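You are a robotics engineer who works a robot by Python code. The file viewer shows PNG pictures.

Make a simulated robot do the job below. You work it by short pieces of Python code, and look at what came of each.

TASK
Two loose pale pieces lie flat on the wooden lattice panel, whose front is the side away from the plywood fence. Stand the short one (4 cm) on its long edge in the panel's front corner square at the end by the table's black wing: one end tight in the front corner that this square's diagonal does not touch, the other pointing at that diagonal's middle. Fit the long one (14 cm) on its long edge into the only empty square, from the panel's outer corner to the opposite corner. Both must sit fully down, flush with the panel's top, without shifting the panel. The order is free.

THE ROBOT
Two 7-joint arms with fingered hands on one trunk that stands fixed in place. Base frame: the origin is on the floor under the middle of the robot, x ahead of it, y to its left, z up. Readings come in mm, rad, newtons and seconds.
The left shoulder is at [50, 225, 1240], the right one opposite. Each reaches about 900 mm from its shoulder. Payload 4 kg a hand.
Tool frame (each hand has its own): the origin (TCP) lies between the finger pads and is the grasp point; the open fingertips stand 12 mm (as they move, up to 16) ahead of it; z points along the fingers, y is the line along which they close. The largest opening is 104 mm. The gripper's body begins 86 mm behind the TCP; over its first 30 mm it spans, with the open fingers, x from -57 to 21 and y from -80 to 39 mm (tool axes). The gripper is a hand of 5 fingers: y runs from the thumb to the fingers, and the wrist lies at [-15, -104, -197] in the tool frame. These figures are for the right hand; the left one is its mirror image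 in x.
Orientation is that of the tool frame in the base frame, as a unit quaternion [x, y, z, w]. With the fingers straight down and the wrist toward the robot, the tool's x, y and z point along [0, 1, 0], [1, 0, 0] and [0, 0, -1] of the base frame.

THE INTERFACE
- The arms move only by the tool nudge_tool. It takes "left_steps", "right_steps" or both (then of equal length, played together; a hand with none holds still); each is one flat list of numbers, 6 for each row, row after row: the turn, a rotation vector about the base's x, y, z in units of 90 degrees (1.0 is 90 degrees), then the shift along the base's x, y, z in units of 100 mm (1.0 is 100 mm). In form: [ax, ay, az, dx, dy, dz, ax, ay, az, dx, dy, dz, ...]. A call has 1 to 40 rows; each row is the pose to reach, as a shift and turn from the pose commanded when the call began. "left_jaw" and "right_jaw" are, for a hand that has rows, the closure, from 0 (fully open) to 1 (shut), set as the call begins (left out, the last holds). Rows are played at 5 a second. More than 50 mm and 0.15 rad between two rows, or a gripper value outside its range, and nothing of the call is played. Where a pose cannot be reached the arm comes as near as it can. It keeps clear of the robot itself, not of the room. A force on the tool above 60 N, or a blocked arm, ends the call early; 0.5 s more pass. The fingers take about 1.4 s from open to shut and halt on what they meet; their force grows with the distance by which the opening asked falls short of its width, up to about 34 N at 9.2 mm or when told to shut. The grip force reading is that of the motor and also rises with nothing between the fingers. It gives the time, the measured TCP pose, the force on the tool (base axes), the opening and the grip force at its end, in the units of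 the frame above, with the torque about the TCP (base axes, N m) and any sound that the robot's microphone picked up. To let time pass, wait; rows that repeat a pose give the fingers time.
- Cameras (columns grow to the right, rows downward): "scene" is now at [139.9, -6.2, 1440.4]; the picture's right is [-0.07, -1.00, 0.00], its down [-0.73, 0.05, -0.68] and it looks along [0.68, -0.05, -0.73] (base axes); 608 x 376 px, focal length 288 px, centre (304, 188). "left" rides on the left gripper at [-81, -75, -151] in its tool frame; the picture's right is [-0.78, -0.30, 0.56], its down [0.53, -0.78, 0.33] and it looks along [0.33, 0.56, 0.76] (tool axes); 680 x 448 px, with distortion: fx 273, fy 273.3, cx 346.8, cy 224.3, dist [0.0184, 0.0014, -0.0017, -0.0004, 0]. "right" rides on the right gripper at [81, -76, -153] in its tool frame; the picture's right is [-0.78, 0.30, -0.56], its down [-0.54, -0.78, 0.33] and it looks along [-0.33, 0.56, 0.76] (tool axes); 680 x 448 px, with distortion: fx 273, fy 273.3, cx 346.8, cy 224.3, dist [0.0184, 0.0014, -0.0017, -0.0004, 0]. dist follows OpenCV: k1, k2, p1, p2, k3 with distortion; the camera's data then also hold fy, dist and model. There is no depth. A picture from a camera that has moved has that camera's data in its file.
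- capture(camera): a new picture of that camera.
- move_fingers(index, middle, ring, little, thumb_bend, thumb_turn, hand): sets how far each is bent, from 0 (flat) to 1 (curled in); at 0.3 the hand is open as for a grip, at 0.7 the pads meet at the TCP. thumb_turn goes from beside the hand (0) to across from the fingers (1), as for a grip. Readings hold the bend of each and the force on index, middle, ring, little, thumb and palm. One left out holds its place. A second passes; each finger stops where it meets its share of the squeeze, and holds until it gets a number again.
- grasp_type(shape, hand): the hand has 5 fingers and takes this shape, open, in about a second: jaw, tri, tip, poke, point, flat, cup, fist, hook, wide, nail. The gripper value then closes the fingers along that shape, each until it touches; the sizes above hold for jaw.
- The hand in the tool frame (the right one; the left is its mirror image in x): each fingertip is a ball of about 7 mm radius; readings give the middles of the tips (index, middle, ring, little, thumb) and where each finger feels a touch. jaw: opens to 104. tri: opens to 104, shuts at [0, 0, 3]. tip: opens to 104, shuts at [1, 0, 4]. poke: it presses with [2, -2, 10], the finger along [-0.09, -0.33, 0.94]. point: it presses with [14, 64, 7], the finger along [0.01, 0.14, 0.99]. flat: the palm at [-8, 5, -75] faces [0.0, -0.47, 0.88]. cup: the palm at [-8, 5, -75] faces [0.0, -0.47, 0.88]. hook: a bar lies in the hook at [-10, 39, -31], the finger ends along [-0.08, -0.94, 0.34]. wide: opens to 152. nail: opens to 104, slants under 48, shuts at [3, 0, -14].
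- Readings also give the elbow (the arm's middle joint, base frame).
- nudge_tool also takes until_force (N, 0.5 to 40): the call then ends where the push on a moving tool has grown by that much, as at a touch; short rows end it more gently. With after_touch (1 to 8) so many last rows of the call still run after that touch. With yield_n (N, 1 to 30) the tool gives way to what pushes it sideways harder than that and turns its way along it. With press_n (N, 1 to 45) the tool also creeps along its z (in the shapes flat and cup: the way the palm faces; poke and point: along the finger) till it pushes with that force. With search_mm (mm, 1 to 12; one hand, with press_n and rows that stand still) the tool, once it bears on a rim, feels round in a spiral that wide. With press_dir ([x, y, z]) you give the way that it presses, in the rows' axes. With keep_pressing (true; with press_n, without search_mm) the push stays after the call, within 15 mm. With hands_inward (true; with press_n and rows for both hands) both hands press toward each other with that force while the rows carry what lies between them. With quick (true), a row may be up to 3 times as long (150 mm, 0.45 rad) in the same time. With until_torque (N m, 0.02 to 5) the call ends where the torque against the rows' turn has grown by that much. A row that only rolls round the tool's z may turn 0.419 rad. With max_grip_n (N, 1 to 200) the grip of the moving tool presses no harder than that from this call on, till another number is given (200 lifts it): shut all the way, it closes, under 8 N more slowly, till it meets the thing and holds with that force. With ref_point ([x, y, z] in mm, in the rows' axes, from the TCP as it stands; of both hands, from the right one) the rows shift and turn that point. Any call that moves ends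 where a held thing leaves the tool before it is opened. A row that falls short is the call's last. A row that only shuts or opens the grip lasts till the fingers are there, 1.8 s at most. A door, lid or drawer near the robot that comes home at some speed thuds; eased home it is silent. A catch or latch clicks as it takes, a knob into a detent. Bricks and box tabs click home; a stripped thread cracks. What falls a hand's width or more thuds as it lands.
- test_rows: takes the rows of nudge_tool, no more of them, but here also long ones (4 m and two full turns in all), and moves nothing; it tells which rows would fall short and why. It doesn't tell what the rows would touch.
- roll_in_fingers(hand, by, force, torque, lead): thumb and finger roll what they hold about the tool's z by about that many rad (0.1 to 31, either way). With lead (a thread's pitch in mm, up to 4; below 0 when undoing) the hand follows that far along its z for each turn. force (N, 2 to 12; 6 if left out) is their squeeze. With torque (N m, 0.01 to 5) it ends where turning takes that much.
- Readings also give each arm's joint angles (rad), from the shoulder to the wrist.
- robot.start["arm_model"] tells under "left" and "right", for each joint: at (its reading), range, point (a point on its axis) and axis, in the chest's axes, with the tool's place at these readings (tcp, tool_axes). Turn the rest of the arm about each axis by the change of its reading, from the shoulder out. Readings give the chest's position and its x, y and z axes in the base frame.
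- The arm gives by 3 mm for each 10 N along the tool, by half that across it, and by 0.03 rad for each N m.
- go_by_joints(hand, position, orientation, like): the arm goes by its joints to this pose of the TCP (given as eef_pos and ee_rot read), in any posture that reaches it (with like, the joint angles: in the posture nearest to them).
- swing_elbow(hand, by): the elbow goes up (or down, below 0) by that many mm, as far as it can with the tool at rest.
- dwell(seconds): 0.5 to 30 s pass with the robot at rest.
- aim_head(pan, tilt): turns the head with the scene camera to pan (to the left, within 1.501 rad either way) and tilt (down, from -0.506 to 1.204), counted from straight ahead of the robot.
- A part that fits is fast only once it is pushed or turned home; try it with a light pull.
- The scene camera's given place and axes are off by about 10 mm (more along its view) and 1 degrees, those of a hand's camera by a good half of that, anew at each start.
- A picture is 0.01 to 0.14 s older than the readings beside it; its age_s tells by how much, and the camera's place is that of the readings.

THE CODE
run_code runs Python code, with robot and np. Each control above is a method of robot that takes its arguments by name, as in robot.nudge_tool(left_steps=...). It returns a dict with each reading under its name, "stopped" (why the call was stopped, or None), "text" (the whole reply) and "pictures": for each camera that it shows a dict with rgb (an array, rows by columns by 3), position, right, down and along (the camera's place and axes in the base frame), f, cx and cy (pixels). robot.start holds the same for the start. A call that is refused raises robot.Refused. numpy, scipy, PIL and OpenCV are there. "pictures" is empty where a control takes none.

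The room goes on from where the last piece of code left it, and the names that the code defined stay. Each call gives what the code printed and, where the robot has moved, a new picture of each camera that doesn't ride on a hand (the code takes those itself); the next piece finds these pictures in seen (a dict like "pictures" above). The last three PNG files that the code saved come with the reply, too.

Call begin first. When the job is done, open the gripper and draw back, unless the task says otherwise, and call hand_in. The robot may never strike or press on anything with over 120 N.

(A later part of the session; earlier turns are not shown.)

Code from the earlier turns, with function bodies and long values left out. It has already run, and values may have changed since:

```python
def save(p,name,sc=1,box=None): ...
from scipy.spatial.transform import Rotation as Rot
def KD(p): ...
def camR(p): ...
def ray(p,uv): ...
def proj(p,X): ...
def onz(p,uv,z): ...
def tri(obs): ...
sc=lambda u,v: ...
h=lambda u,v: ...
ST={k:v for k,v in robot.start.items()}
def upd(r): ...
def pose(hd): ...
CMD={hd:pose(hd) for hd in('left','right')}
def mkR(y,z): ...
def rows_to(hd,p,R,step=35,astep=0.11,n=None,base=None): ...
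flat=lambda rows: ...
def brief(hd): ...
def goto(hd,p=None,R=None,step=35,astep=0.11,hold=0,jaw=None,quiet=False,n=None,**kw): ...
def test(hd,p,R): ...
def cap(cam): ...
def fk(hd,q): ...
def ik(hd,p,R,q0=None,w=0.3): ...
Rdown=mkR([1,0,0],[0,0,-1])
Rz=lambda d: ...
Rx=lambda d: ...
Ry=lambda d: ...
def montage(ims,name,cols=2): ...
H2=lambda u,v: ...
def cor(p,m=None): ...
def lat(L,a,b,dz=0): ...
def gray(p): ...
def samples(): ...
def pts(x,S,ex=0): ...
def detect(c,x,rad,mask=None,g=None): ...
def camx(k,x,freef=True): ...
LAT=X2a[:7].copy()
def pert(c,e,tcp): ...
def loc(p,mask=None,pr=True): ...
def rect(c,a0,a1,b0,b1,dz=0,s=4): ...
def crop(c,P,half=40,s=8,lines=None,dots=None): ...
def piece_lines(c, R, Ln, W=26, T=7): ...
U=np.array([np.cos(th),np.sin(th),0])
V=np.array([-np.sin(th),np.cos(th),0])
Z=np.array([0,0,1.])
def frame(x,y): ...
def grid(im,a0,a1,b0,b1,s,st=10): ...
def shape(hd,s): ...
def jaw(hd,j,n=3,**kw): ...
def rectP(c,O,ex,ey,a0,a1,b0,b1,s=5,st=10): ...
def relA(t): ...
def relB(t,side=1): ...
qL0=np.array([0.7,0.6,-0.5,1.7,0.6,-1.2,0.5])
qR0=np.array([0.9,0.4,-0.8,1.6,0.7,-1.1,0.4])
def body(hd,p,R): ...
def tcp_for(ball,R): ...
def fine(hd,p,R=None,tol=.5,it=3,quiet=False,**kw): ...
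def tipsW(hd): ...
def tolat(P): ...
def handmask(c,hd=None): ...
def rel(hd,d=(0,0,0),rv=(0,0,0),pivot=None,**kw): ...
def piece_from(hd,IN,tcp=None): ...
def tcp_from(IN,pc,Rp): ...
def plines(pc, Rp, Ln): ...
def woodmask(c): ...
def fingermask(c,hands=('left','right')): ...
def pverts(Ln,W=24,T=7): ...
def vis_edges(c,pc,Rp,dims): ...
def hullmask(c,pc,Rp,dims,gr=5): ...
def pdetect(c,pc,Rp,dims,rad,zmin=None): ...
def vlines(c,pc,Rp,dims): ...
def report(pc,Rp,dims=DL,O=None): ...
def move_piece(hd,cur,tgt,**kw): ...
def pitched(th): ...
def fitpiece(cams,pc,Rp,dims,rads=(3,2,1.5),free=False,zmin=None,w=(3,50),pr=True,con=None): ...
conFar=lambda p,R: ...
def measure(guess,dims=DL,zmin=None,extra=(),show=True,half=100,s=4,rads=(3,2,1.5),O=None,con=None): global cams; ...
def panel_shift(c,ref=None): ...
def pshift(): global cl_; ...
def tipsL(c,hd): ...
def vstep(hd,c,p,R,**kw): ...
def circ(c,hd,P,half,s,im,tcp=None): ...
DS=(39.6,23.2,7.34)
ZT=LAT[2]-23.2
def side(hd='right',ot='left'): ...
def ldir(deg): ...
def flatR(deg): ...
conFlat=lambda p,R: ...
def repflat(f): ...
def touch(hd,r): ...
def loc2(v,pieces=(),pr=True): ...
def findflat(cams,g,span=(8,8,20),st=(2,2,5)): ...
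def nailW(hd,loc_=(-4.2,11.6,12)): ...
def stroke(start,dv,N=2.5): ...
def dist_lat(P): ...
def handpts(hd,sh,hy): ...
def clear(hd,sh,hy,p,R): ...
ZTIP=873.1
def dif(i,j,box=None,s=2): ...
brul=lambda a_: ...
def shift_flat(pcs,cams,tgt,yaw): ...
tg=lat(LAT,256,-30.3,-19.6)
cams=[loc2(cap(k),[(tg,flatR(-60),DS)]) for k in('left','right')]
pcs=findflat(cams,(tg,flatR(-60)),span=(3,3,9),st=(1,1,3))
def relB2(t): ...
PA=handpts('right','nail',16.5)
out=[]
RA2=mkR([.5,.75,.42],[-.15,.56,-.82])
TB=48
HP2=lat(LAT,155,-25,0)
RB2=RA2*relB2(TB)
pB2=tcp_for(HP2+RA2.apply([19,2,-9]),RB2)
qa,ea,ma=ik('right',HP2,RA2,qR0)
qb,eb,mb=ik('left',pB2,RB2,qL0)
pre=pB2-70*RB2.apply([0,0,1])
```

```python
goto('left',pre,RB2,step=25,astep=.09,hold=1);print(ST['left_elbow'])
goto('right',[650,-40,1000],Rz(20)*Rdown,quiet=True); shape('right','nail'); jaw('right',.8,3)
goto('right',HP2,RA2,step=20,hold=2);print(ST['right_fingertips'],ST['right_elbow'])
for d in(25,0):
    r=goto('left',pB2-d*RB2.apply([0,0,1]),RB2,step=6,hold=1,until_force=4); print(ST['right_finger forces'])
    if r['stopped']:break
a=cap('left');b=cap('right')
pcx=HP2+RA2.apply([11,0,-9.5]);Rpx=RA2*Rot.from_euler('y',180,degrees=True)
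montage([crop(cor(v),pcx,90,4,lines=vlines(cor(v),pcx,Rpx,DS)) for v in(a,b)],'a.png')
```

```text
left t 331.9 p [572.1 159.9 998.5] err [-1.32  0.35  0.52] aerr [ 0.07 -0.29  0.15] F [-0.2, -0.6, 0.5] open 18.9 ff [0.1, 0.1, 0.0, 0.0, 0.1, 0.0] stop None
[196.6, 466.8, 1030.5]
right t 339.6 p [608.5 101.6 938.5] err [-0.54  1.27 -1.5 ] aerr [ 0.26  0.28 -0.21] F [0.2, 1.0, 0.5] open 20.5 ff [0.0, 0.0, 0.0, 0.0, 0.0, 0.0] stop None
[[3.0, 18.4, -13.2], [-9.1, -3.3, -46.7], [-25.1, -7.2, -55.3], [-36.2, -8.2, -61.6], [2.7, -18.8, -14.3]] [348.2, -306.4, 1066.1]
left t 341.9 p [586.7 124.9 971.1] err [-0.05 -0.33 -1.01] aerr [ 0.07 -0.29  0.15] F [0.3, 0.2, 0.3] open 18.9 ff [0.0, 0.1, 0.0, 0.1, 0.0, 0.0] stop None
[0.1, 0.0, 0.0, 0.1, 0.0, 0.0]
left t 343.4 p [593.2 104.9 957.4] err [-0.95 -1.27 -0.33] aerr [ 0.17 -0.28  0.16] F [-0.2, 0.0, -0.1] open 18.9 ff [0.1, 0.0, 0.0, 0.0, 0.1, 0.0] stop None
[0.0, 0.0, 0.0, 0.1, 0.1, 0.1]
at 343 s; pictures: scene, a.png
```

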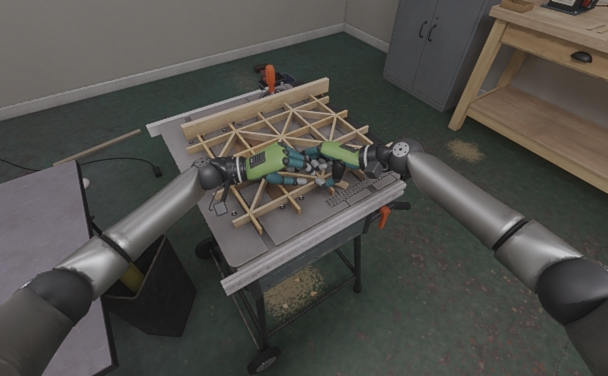

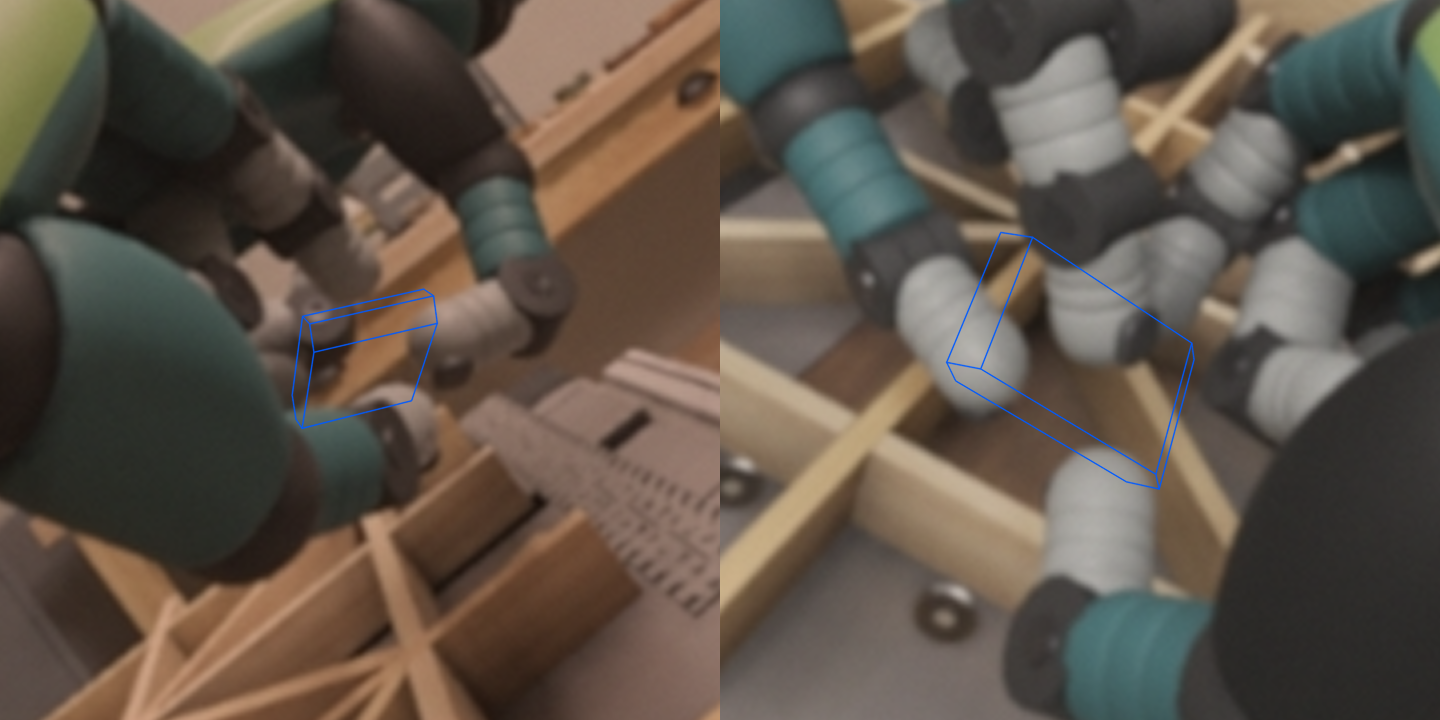

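```python
goto('left',pB2-60*RB2.apply([0,0,1]),RB2,step=12)
goto('left',pB2-150*RB2.apply([0,0,1])+[0,40,-30],RB2,step=30,hold=1)
RN=mkR(ldir(30.5),-Z); pN=pcs[0]-10.5*ldir(115); pN[2]=ZT-6.2
jaw('right',.74,3); print(ST['right_fingertips'])
CMD['right']=pose('right')
print(test('right',pN,RN)[:50])
goto('right',pN+[0,0,75],RN,step=20,hold=1); v1=cap('right')
goto('right',pN+[0,0,28],RN,step=10,hold=2); print(ST['right_joint angles'],ST['right_elbow'])
cams=[loc2(cap(k),[(pcs[0],pcs[1],DS)]) for k in('left','right')];c=cams[1]
print(tipsL(c,'right'),c['tcp'][0]-pN)
f=fitpiece([c,loc2(v1,[(pcs[0],pcs[1],DS)])],*pcs,DS,con=conFlat,rads=(2,1.5,1.5));repflat(f)
montage([crop(c,pcs[0],90,4,lines=vlines(c,*pcs,DS)) for c in cams],'a.png')
```

```text
left t 345.0 p [576.4 150.  992.4] err [ 0.02 -1.93  0.17] aerr [ 0.17 -0.28  0.16] F [-0.3, -0.5, -0.1] open 18.9 ff [0.1, 0.0, 0.0, 0.0, 0.1, 0.1] stop None
left t 346.3 p [ 549.2  258.4 1012.3] err [-0.53 -2.16 -1.68] aerr [ 0.07 -0.29  0.15] F [-0.1, 0.0, -0.9] open 18.9 ff [0.0, 0.1, 0.0, 0.0, 0.0, 0.0] stop None
[[2.7, 20.4, -12.1], [-9.1, -3.3, -46.7], [-25.1, -7.2, -55.3], [-36.2, -8.2, -61.6], [3.2, -21.7, -14.4]]
every row is in reach
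right fingertips at the last
right t 350.6 p [669.2  13.8 928.3] err [-0.08 -1.97 -0.19] aerr [0.18 0.14 0.23] F [-0.3, -0.9, -0.2] open 26.8 ff [0.0, 0.1, 0.0, 0.1, 0.0, 0.0] stop None
right t 352.1 p [669.   16.8 882.5] err [-0.28  1.03  1.01] aerr [0.18 0.14 0.56] F [-0.7, -0.5, -0.8] open 26.8 ff [0.0, 0.0, 0.0, 0.0, 0.0, 0.1] stop None
[1.267, 0.112, -1.569, 1.136, 0.663, -1.283, 1.445] [382.3, -244.4, 1136.8]
loc 125 [ 0.36  0.63 -0.75 -0.81 -0.05 -0.44] 54 0.11
loc 126 [ 1.31 -0.05  0.13 -1.56  4.79  0.99] 74 0.14
[[273.68 -27.1   11.68]
 [237.39 -48.41  14.29]] [ 1.03  0.98 29.13]
loc 124 [ 1.93  0.37  1.21 -0.7   4.64  2.53] 93 0.15
fit [-0.1   0.89 -0.   -5.28 -1.29 -0.56] [29, 30] 0.12
piece [252.37 -31.35 -19.53] yaw -65.0 n [-0.  0.  1.]
at 352 s; pictures: scene, a.png
```

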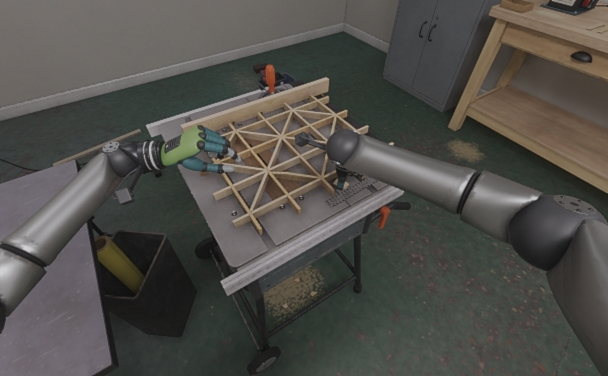

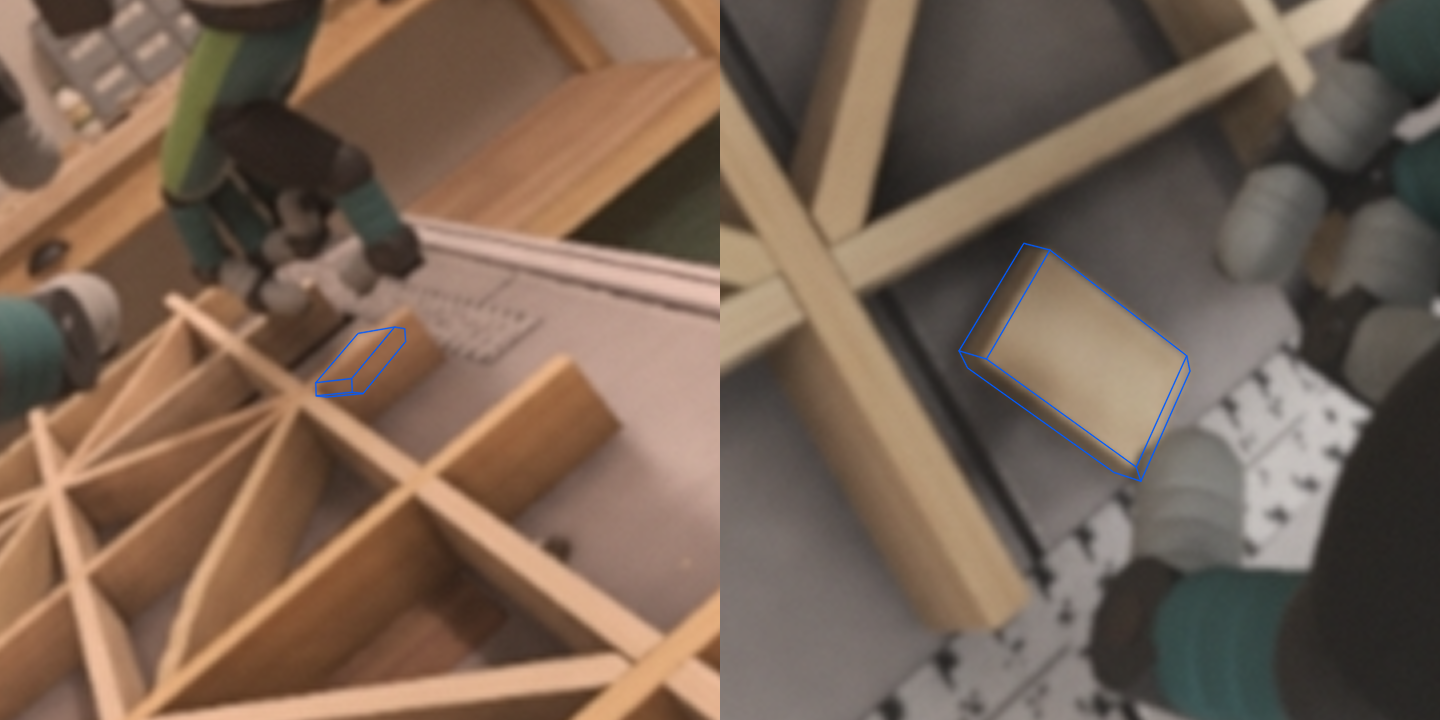

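```python
pcs=(0.5*(pcs[0]+f[0]),f[1]); pN=pcs[0]-11.5*ldir(115); pN[2]=ZT-6.2
def look(hd): 
    c=loc2(cap(hd),[(pcs[0],pcs[1],DS)]);print(tipsL(c,hd).ravel(),'d',tolat(c['tcp'][0])[0]-tolat(pN)[0],clear(hd,'nail',21,c['tcp'][0]*[1,1,0]+[0,0,pN[2]],c['tcp'][1]));return c
vstep('right',c,pN+[0,0,21],RN,step=3,hold=2,until_force=2); c=look('right')
vstep('right',c,pN+[0,0,12],RN,step=2,hold=2,until_force=2); c=look('right')
montage([crop(c,pcs[0],110,4)],'a.png',1)
```

```text
right t 353.3 p [668.8  14.1 875.6] err [ 1.23 -1.23  1.23] aerr [ 0.19 -0.09 -0.03] F [0.0, -0.5, 0.3] open 26.8 ff [0.0, 0.0, 0.0, 0.0, 0.0, 0.0] stop None
loc 127 [ 1.08  0.69  0.54 -0.2   3.61 -0.54] 72 0.1
[274.89 -29.09   5.39 238.32 -49.97   7.63] d [ 1.05  0.37 22.65] (np.float64(3.2), array([  1., -43., -32.]))
right t 355.1 p [665.9  13.4 862.8] err [-1.89 -1.19 -2.15] aerr [-0.24 -0.25 -0.05] F [-0.2, 0.6, -0.5] open 26.8 ff [0.1, 0.0, 0.0, 0.0, 0.0, 0.0] stop None
loc 128 [-0.09 -0.04  0.04 -1.73  5.52 -2.92] 63 0.1
[272.97 -32.92  -7.89 236.36 -53.74  -5.76] d [-0.79 -3.53  9.34] (np.float64(5.7), array([  2., -39., -19.]))
at 355 s; pictures: scene, a.png
```

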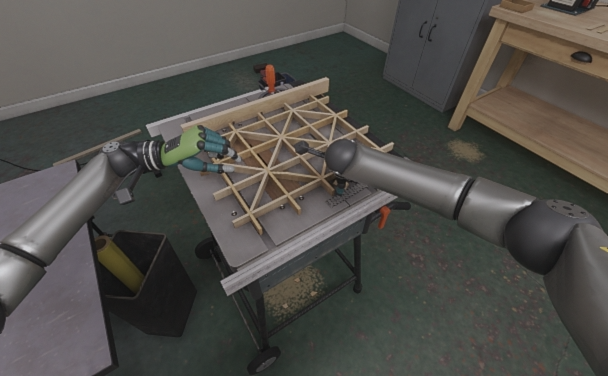

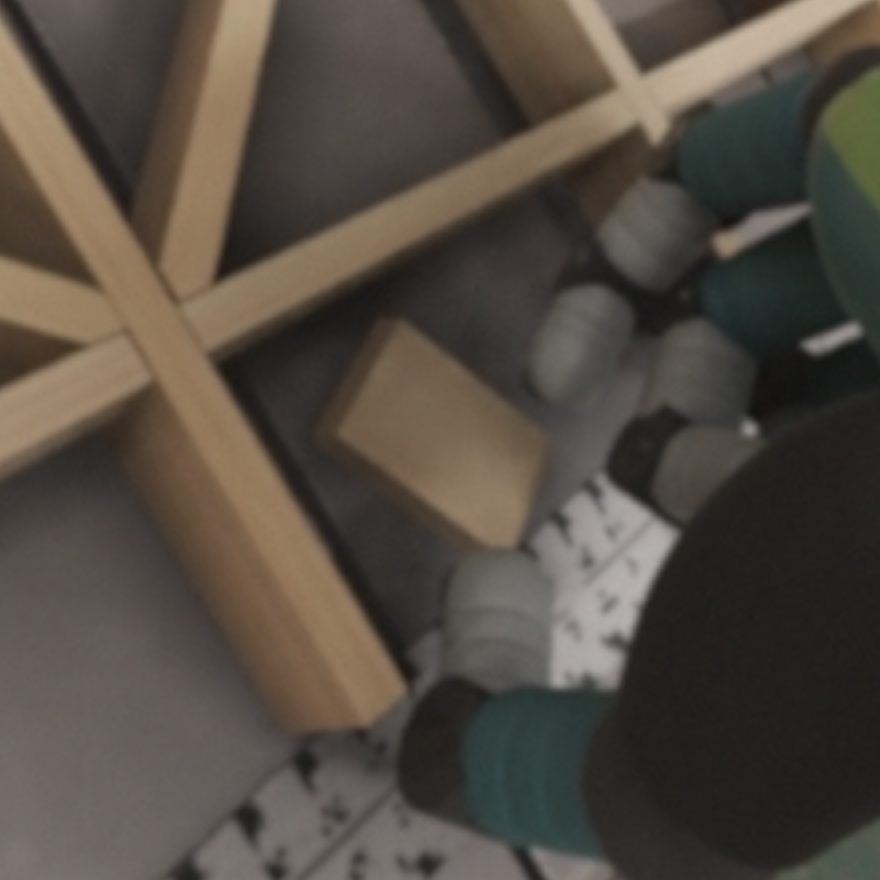

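```python
CMD['right']=pose('right')
rel('right',2.6*V+0.6*U-3*Z,rv=ldir(120)*-2.0,step=1.5,hold=2,until_force=2); c=look('right')
e=tolat(c['tcp'][0])[0]-tolat(pN)[0]
rel('right',-.7*e[0]*U-.7*e[1]*V-(e[2]-3)*Z,step=1.2,hold=2,until_force=2); c=look('right')
montage([crop(c,pcs[0],110,4)],'a.png',1)
```

```text
right t 356.3 p [669.1  15.1 860.5] err [0.93 0.3  0.7 ] aerr [-0.25  0.31 -0.01] F [-0.4, -1.0, 0.9] open 26.8 ff [0.0, 0.1, 0.0, 0.0, 0.1, 0.1] stop None
loc 129 [ 1.85 -0.15  1.46 -1.24  0.41 -0.65] 59 0.1
[275.01 -28.29  -8.06 238.41 -49.21  -7.43] d [1.69 1.25 8.47] (np.float64(2.1), array([  1., -43., -32.]))
right t 357.9 p [668.4  14.5 854. ] err [ 1.68 -0.53 -0.33] aerr [-0.25  0.31 -0.01] F [-0.8, -0.5, 0.7] open 26.3 ff [0.1, 0.0, 0.0, 0.0, 1.2, 0.0] stop None
loc 130 [ 1.29  0.89  0.46 -0.06  0.62 -1.6 ] 65 0.13
[273.84 -28.91 -15.57 238.18 -50.5  -14.29] d [0.49 0.66 0.97] (np.float64(2.3), array([  1., -43., -32.]))
at 358 s; pictures: scene, a.png
```

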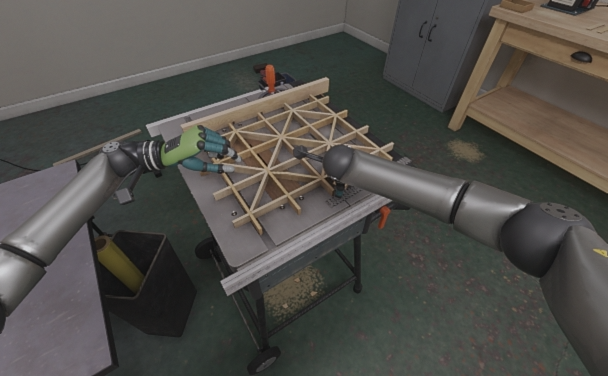

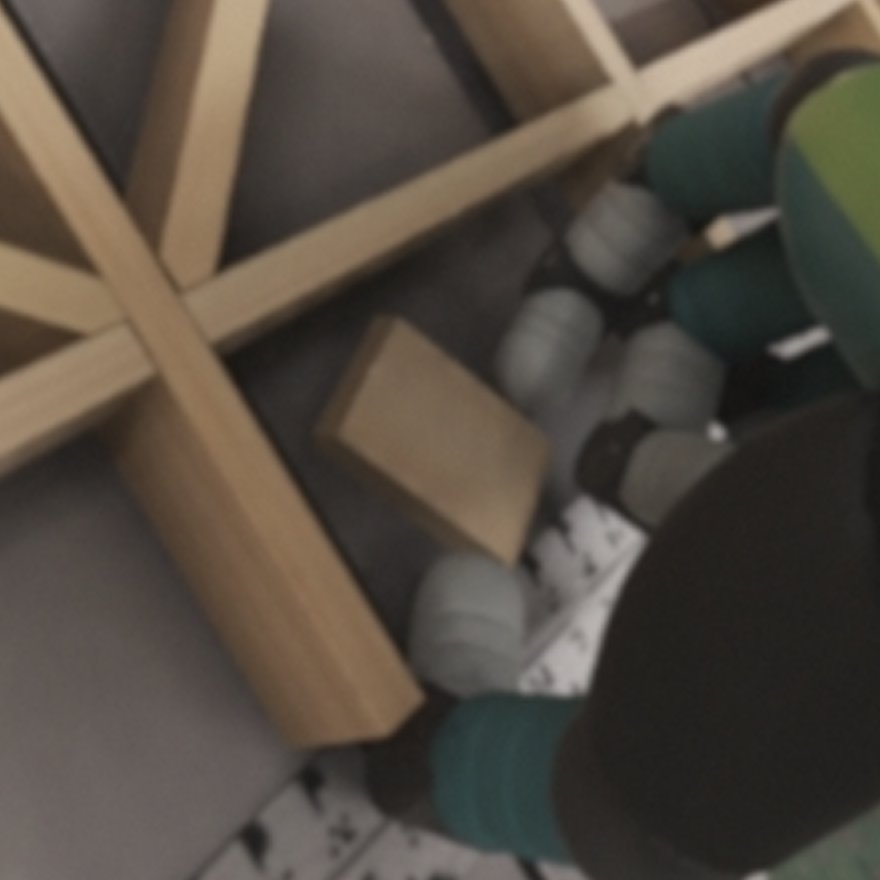

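```python
print(ST.get('right_touch'),ST['right_fingertips'])
t=ST['right_touch'][4]
if t is not None: print(tolat(c['tcp'][0]+c['tcp'][1].apply(t)))
```

```text
[None, None, None, None, [-1.4, -23.5, -7.1]] [[2.7, 20.4, -12.1], [-9.1, -3.3, -46.7], [-25.1, -7.2, -55.3], [-36.2, -8.2, -61.6], [2.1, -21.2, -15.0]]
[[238.27 -54.58 -22.24]]
at 358 s; pictures: none, as the robot has not moved
```

```python
CMD['right']=pose('right')
r=rel('right',1.4*ldir(100)+0.6*Z,n=2,hold=2,jaw=.775);touch('right',r)
c=look('right')
r=rel('right',hold=5,press_n=3,keep_pressing=True);touch('right',r)
c=look('right')
for t in (r.get('right_touch') or []):
    if t is not None: print(tolat(c['tcp'][0]+c['tcp'][1].apply(t)))
montage([crop(c,pcs[0],70,6)],'a.png',1)
```

```text
right t 359.0 p [670.7  16.3 855.5] err [1.49 0.66 0.9 ] aerr [0. 0. 0.] F [0.0, 0.9, 0.2] open 23.4 ff [0.1, 0.0, 0.0, 0.0, 0.1, 0.0] stop None
None [0.03, -0.32, 0.31]
loc 131 [-0.18  1.05  0.56 -0.18  0.47 -2.25] 63 0.11
[271.77 -28.84 -13.04 238.15 -48.51 -12.36] d [-0.33  2.62  2.57] (np.float64(0.1), array([  1., -43., -32.]))
right t 360.4 p [669.7  15.4 854.1] err [ 0.49 -0.24 -0.5 ] aerr [ 0.16 -0.02  0.  ] F [-1.5, 0.9, 3.4] open 23.7 ff [0.0, 0.0, 0.0, 0.0, 3.7, 0.0] stop None
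[None, None, None, None, [-2.8, -21.9, -6.8]] [-0.48, -0.08, 2.59]
loc 132 [ 1.24  0.14 -1.42 -1.27  3.82 -2.38] 68 0.15
[273.4  -29.79 -16.48 239.78 -49.46 -15.67] d [ 1.26  1.66 -0.82] (np.float64(1.6), array([  1., -43., -32.]))
[[241.14 -53.95 -24.19]]
at 360 s; pictures: scene, a.png
```

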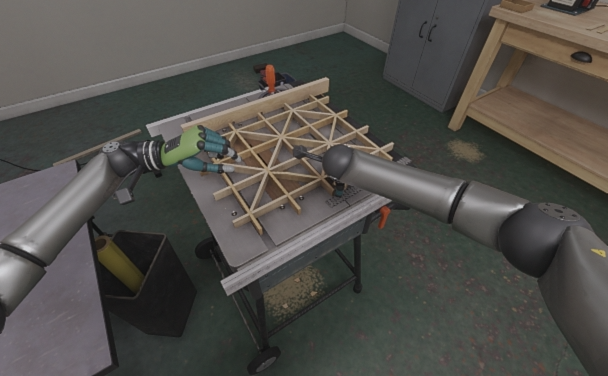

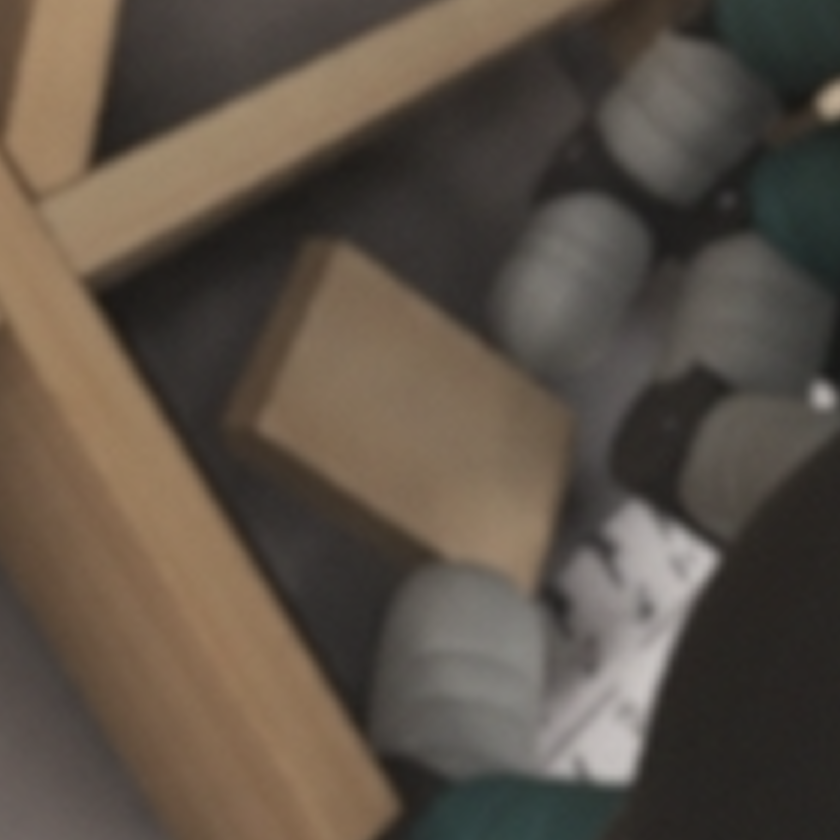

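```python
CMD['right']=pose('right')
rel('right',1.5*Z,n=1,hold=1)
r=rel('right',2.3*ldir(68),n=2,hold=2);touch('right',r)
r=rel('right',hold=6,press_n=3,keep_pressing=True);touch('right',r)
c=look('right')
for t in (r.get('right_touch') or []):
    if t is not None: print(tolat(c['tcp'][0]+c['tcp'][1].apply(t)))
montage([crop(c,pcs[0],70,6)],'a.png',1)
```

```text
right t 360.9 p [669.6  15.3 854.6] err [-0.1 -0.1 -1. ] aerr [-0.07  0.09 -0.09] F [0.5, 0.8, 0.4] open 23.5 ff [0.0, 0.1, 0.0, 0.0, 0.7, 0.1] stop None
right t 361.8 p [671.2  16.8 854.1] err [-0.62  0.52 -1.5 ] aerr [-0.09 -0.07 -0.09] F [-0.6, -0.3, 0.4] open 23.4 ff [0.0, 0.1, 0.1, 0.0, 0.1, 0.0] stop None
None [0.1, -0.1, 0.25]
right t 363.4 p [671.5  17.5 853.1] err [-0.32  1.22 -2.5 ] aerr [-0.02 -0.16 -0.16] F [-0.3, -0.5, 3.2] open 23.1 ff [0.3, 0.0, 0.0, 0.0, 2.9, 0.0] stop None
[None, None, None, None, [0.3, -21.1, -8.4]] [-0.33, -0.2, 2.57]
loc 133 [-0.47 -0.33  0.89  0.04  0.79 -0.03] 63 0.14
[272.54 -28.61 -14.25 238.62 -48.33 -14.47] d [0.16 2.86 0.5 ] (np.float64(0.1), array([  1., -43., -32.]))
[[239.08 -49.72 -21.38]]
at 363 s; pictures: scene, a.png
```

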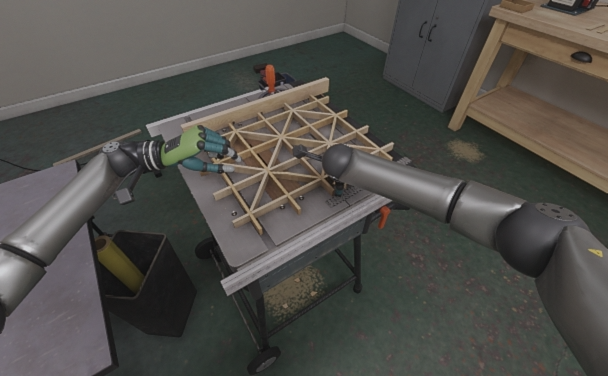

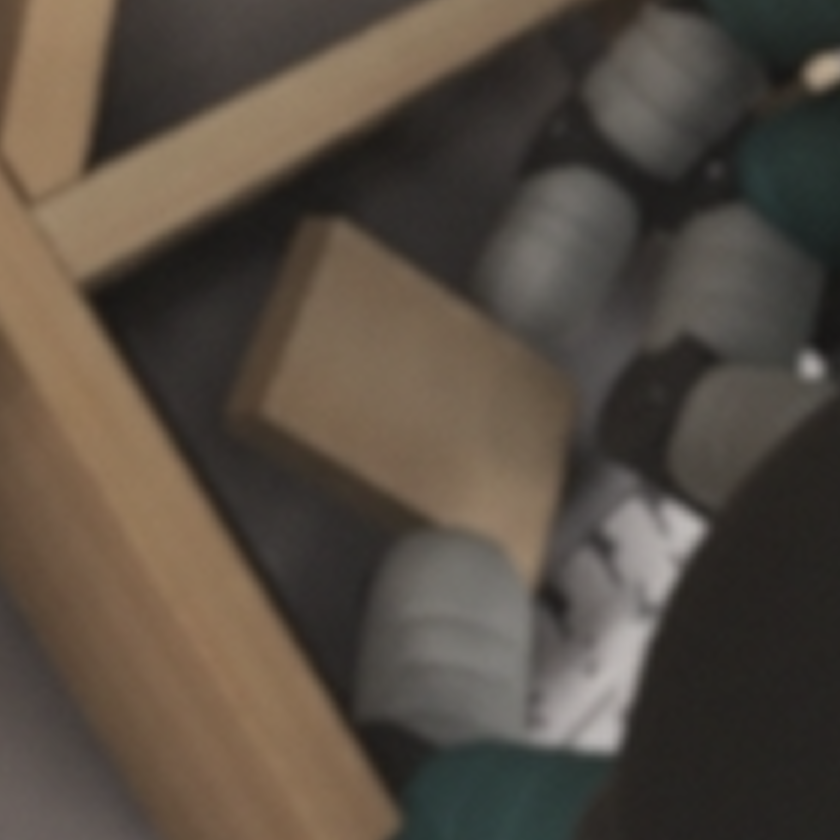

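```python
r=rel('right',jaw=1.0,hold=5,press_n=3,max_grip_n=5);touch('right',r);print(ST['right_fingertips'])
k0=cap('right')
CMD['right']=pose('right')
r=rel('right',[0,0,5.5],n=2,hold=1);touch('right',r)
ks=[cap('right')]
for i in range(3):
    r=rel('right',hold=14);touch('right',r);ks.append(cap('right'))
    if ST['right_finger forces'][0]<.5:break
print(ST['right_fingertips'])
def handcrop(v,half=50,s=6,loc_=(8,0,-10)):
    p,R=v['poses'][v['cam']];return crop(cor(v),p+R.apply(loc_),half,s)
montage([handcrop(v) for v in[k0,ks[0],ks[1],ks[-1]]],'a.png')
```

```text
right t 365.1 p [670.6  16.5 854.2] err [-0.9 -1.   1.1] aerr [-0.07  0.09 -0.  ] F [-0.2, -0.1, 3.5] open 19.1 ff [5.2, 0.0, 0.1, 0.0, 6.7, 0.0] stop None
[[2.9, 11.3, -11.5], None, None, None, [1.2, -12.8, -11.2]] [-0.45, -0.13, 2.86]
[[3.2, 17.1, -14.2], [-8.4, -3.2, -56.9], [-25.4, -7.0, -61.8], [-37.5, -6.4, -68.6], [2.6, -18.3, -15.4]]
right t 365.9 p [670.5  17.4 857.2] err [-0.1  0.9 -2.5] aerr [-0.07  0.09 -0.  ] F [-0.2, -0.8, -0.4] open 18.6 ff [4.5, 0.0, 0.0, 0.0, 4.5, 0.0] stop None
[[2.4, 12.6, -12.4], None, None, None, [2.2, -12.2, -13.0]] None
right t 369.0 p [670.6  17.5 857.3] err [ 0.   1.  -2.4] aerr [-0.07  0.09 -0.  ] F [-0.7, 0.4, 0.3] open 18.6 ff [4.5, 0.0, 0.1, 0.1, 4.5, 0.1] stop None
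[[2.9, 12.4, -12.1], None, None, None, [2.3, -12.1, -12.2]] [-0.01, 0.0, -0.13]
right t 372.1 p [670.5  17.5 857.3] err [-0.1  1.  -2.4] aerr [-0.07  0.09 -0.  ] F [0.6, 0.2, 0.2] open 18.6 ff [4.5, 0.0, 0.1, 0.1, 4.5, 0.1] stop None
[[3.2, 11.7, -12.3], None, None, None, [2.1, -12.3, -12.2]] [0.13, -0.04, -0.03]
right t 375.2 p [670.5  17.5 857.3] err [-0.1  1.  -2.4] aerr [-0.07  0.09 -0.  ] F [-0.2, -1.4, 0.4] open 18.6 ff [4.5, 0.0, 0.0, 0.0, 4.5, 0.0] stop None
[[3.1, 11.2, -13.2], None, None, None, [1.7, -11.3, -11.8]] [-0.02, 0.1, 0.03]
[[2.8, 17.4, -12.6], [-8.4, -3.2, -56.9], [-24.9, -4.2, -63.9], [-36.2, -6.1, -68.8], [2.6, -18.3, -15.4]]
at 375 s; pictures: scene, a.png
```

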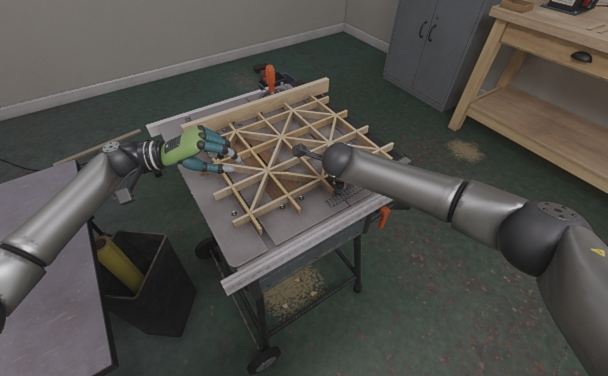

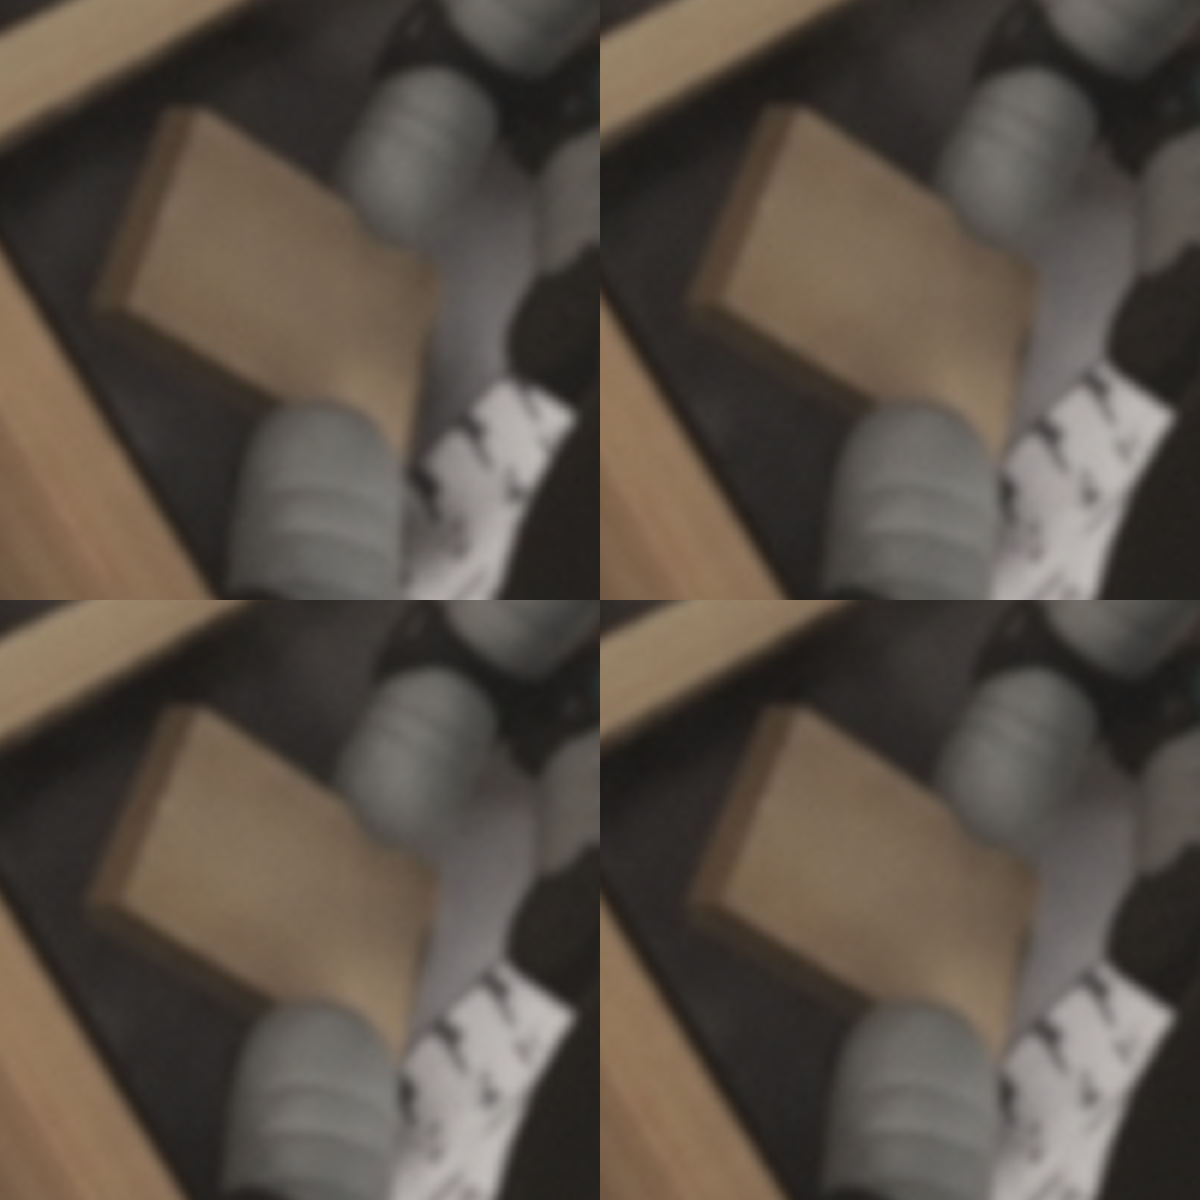

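```python
r=rel('right',[0,0,48],step=6,hold=1);touch('right',r); k1=cap('right')
montage([handcrop(v) for v in[ks[-1],k1]],'a.png')
print(ST['right_fingertips'])
```

```text
right t 377.2 p [671.9  16.3 905.2] err [ 1.3 -0.2 -2.5] aerr [-0.07  0.09 -0.  ] F [0.4, -0.1, 0.3] open 18.6 ff [4.5, 0.0, 0.1, 0.0, 4.4, 0.0] stop None
[[3.2, 11.5, -12.4], None, None, None, [1.8, -12.0, -12.2]] None
[[2.8, 17.4, -12.6], [-8.4, -3.2, -56.9], [-24.9, -4.2, -63.9], [-36.2, -6.1, -68.8], [2.6, -18.3, -15.4]]
at 377 s; pictures: scene, a.png
```

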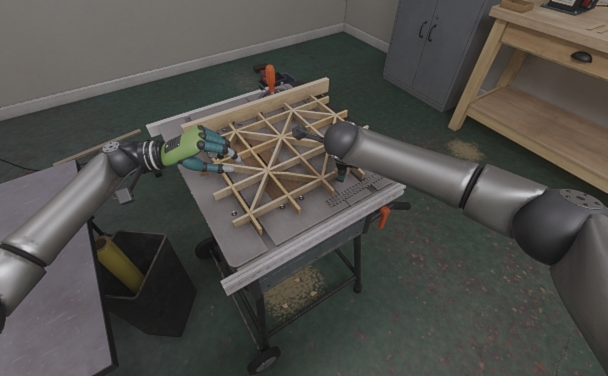

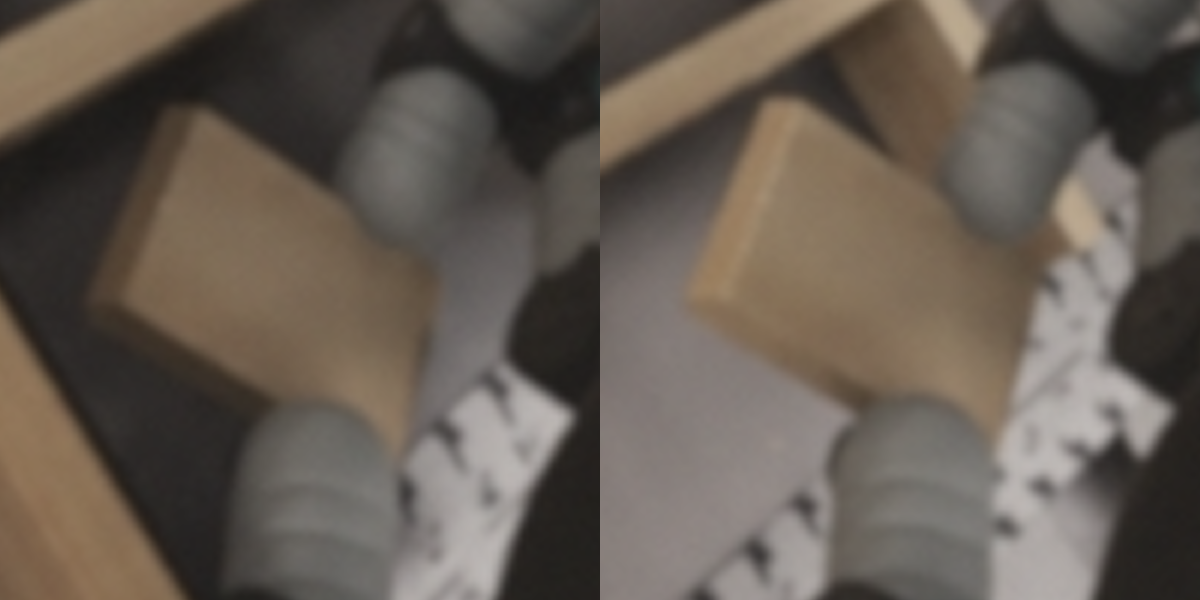

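```python
HP2[2]=930
p0,R0=CMD['right']; Rm=Rot.from_rotvec((RA2*R0.inv()).as_rotvec()*.5)*R0
pm=lat(LAT,165,-38,0);pm[2]=918
r=goto('right',pm,Rm,step=12,astep=.07,hold=1);touch('right',r);k2=cap('right')
if not r['stopped']:
    r=goto('right',HP2,RA2,step=12,astep=.07,hold=1);touch('right',r);k3=cap('right')
    montage([handcrop(v) for v in[k2,k3]],'a.png')
```

```text
right t 379.9 p [608.4  85.1 916.1] err [ 1.6   1.02 -1.9 ] aerr [0.11 0.2  0.16] F [0.5, 0.0, -0.2] open 18.6 ff [4.4, 0.0, 0.0, 0.0, 4.4, 0.0] stop None
[[3.3, 12.2, -13.2], None, None, None, [2.7, -12.4, -11.8]] None
right t 381.8 p [609.4  92.8 923.2] err [ 0.36 -7.53 -6.8 ] aerr [ -7.82   2.7  -17.21] F [0.7, -0.2, -0.8] open 6.9 ff [0.1, 0.0, 0.0, 0.1, 0.0, 0.0] stop stopped in row 8 (right hand): the held thing left the tool; the commanded pose is now the measured one
None None
at 382 s; pictures: scene, a.png
```

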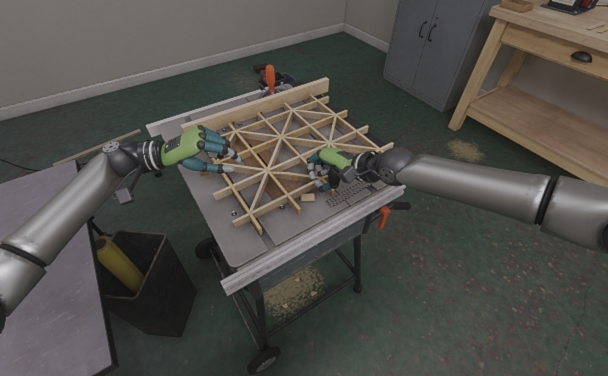

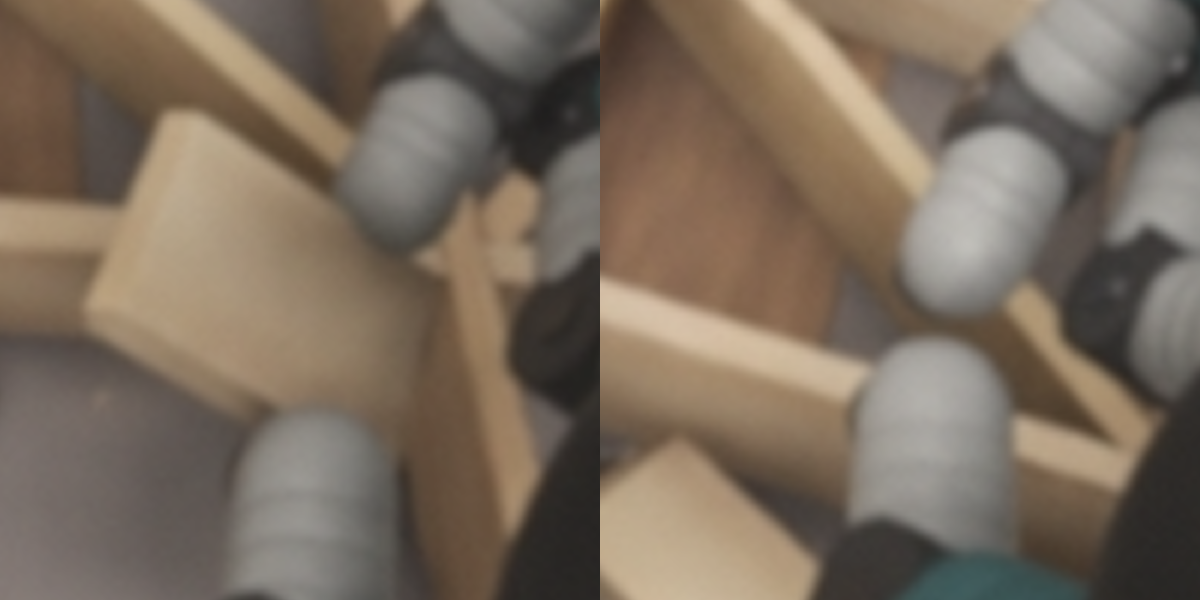

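```python
CMD['right']=pose('right')
goto('right',lat(LAT,170,-45,60),Rz(20)*Rdown,jaw=.6,step=20,hold=1);v1=cap('right')
goto('right',lat(LAT,160,-50,35),Rz(-20)*Rdown,step=20,hold=1)
cams=[loc2(v) for v in(v1,cap('right'),cap('left'))]
bx=(80,230,-110,20)
montage([grid(rect(c,*bx,-16,5),*bx,5) for c in cams[:2]],'a.png')
montage([crop(c,lat(LAT,140,-25,-16),60,6) for c in cams[:2]],'b.png')
```

```text
right t 383.6 p [604.5  76.7 944.2] err [-0.82  1.09  1.31] aerr [0.23 0.12 0.11] F [0.3, -0.6, -0.9] open 40.7 ff [0.0, 0.0, 0.1, 0.1, 0.1, 0.1] stop None
right t 385.4 p [594.4  79.7 918.8] err [-0.34  0.48  0.91] aerr [0.41 0.01 0.05] F [-0.7, -0.7, 1.3] open 40.7 ff [0.0, 0.0, 0.0, 0.0, 0.1, 0.0] stop None
loc 142 [ 0.76  0.01 -0.27  2.13  2.77  2.59] 122 0.17
loc 143 [ 1.43  0.45  1.07 -6.22  5.23 -0.33] 108 0.13
loc 144 [ 0.3   0.66 -0.74 -0.45 -0.14 -0.48] 55 0.11
at 385 s; pictures: scene, a.png, b.png
```

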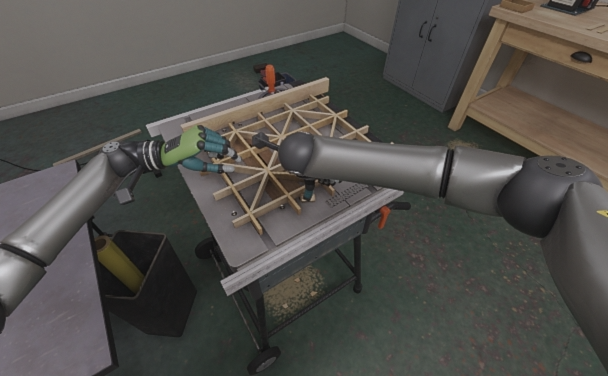

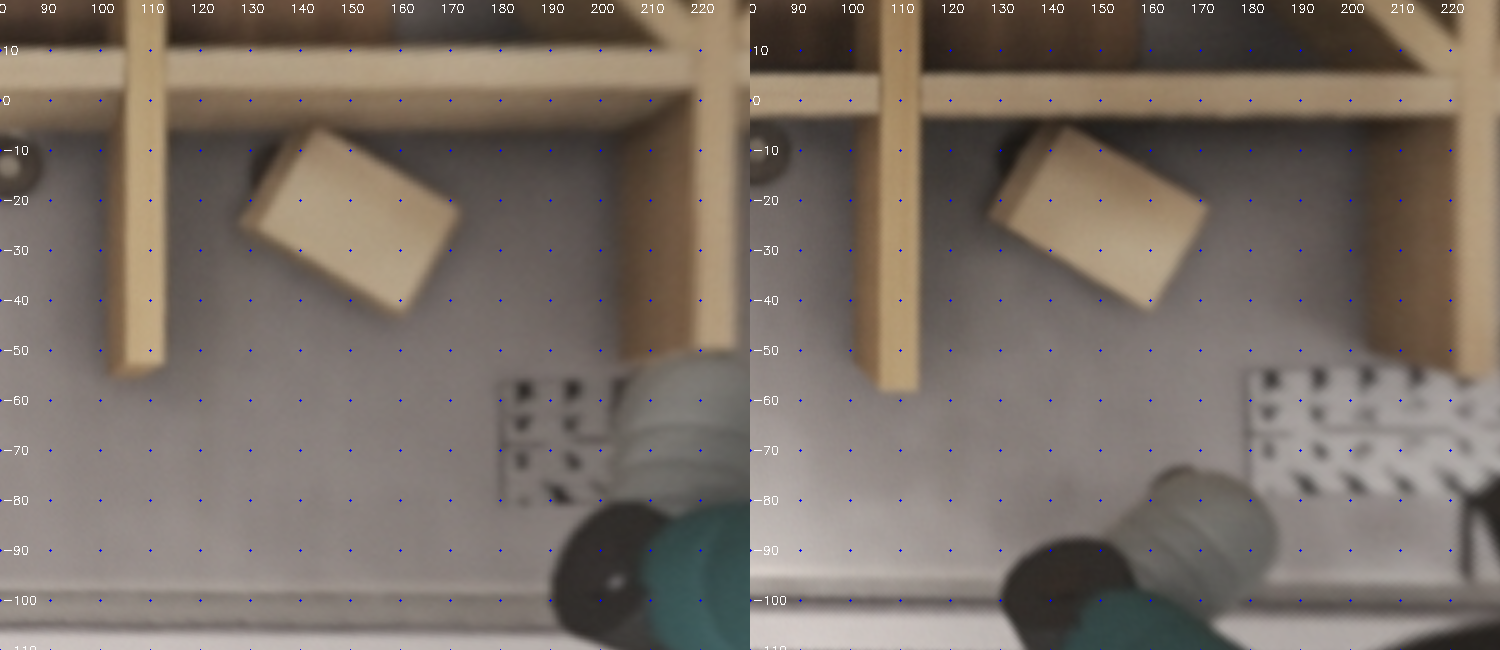

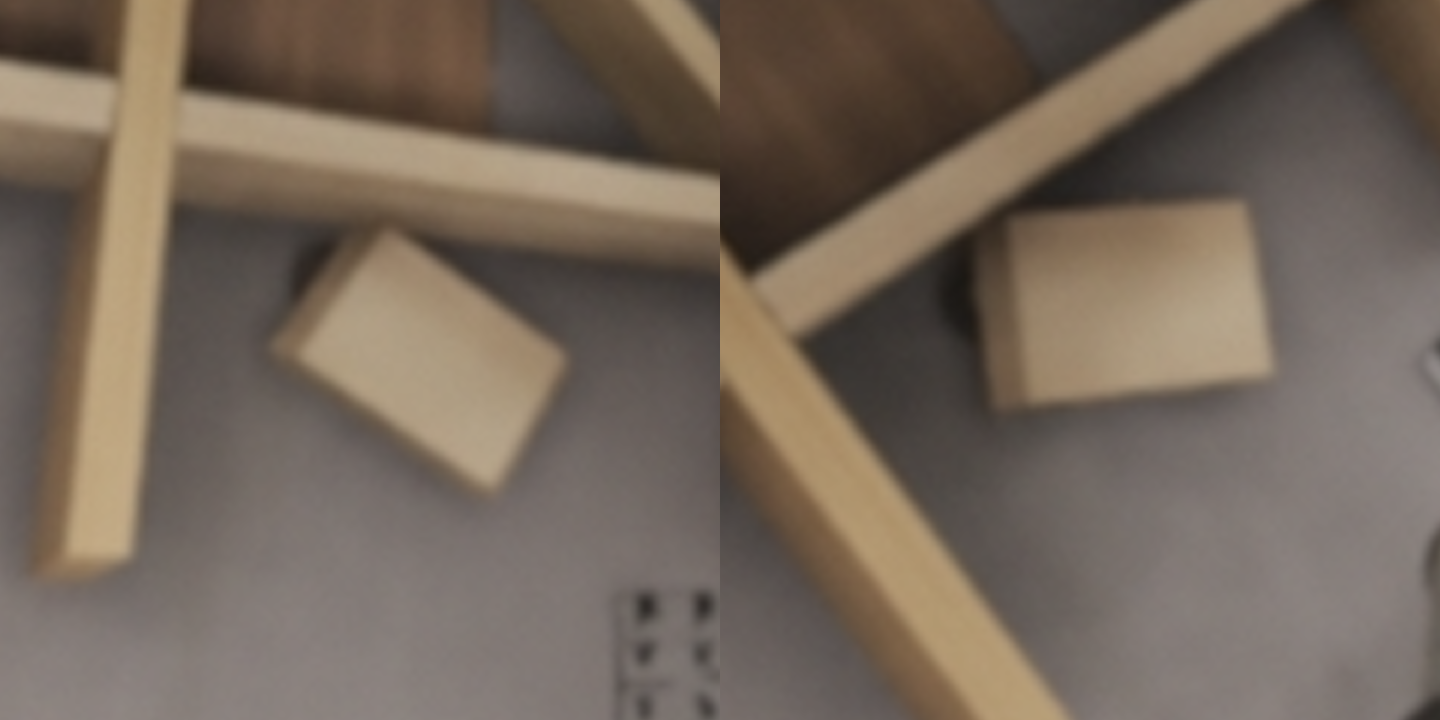

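```python
pcs=findflat(cams[:2],(lat(LAT,151,-23.5,-19.6),flatR(-30)),span=(2,2,4),st=(1,1,2))
CMD['right']=pose('right');CMD['left']=pose('left')
goto('right',lat(LAT,200,-80,90),Rz(20)*Rdown,step=25,quiet=True)
goto('right',[640,-90,950],Rz(55)*Ry(-8)*Rdown,step=30,hold=1)
RD=mkR(ldir(0),-Z)
goto('left',lat(LAT,120,0,110),RD,jaw=.95,step=25,hold=1)
goto('left',lat(LAT,141,-16,35),Rot.from_rotvec(V*np.radians(2))*RD,step=15,hold=1)
cams=[loc2(cap(k),[(pcs[0],pcs[1],DS)]) for k in('left','right')]
print(tolat(nailW('left')),tolat(tipsW('left'))[[0,4]])
montage([crop(c,pcs[0],70,5,lines=vlines(c,*pcs,DS)) for c in cams],'a.png')
```

```text
fit [  0.29   0.08  -0.03   1.28  -2.17 -59.71] [27, 36] 0.2
piece [151.14 -23.24 -19.63] yaw -29.4 n [-0. -0.  1.]
right t 388.8 p [640.9 -88.6 951.3] err [0.9 1.4 1.3] aerr [-0.08 -0.46 -0.05] F [0.3, -0.5, 0.2] open 40.7 ff [0.0, 0.0, 0.0, 0.0, 0.1, 0.0] stop None
left t 391.5 p [604.3 143.  992.9] err [2.   0.19 0.01] aerr [-0.11 -0.04 -0.  ] F [-0.9, -0.5, 0.6] open 5.9 ff [0.0, 0.2, 0.0, 0.0, 0.1, 0.0] stop None
left t 393.3 p [606.9 118.9 916.5] err [ 1.27  2.28 -1.39] aerr [ 0.01 -0.07 -0.11] F [0.3, 0.2, -1.1] open 5.9 ff [0.0, 0.1, 0.1, 0.1, 0.0, 0.0] stop None
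loc 145 [ 0.91 -0.11  0.34 -1.29  0.81 -1.32] 38 0.09
loc 146 [-0.52  0.01 -0.18  0.7   0.31  2.81] 81 0.13
[[151.44 -17.71  21.21]] [[150.44 -14.41  29.95]
 [129.08 -13.07  31.19]]
at 393 s; pictures: scene, a.png
```

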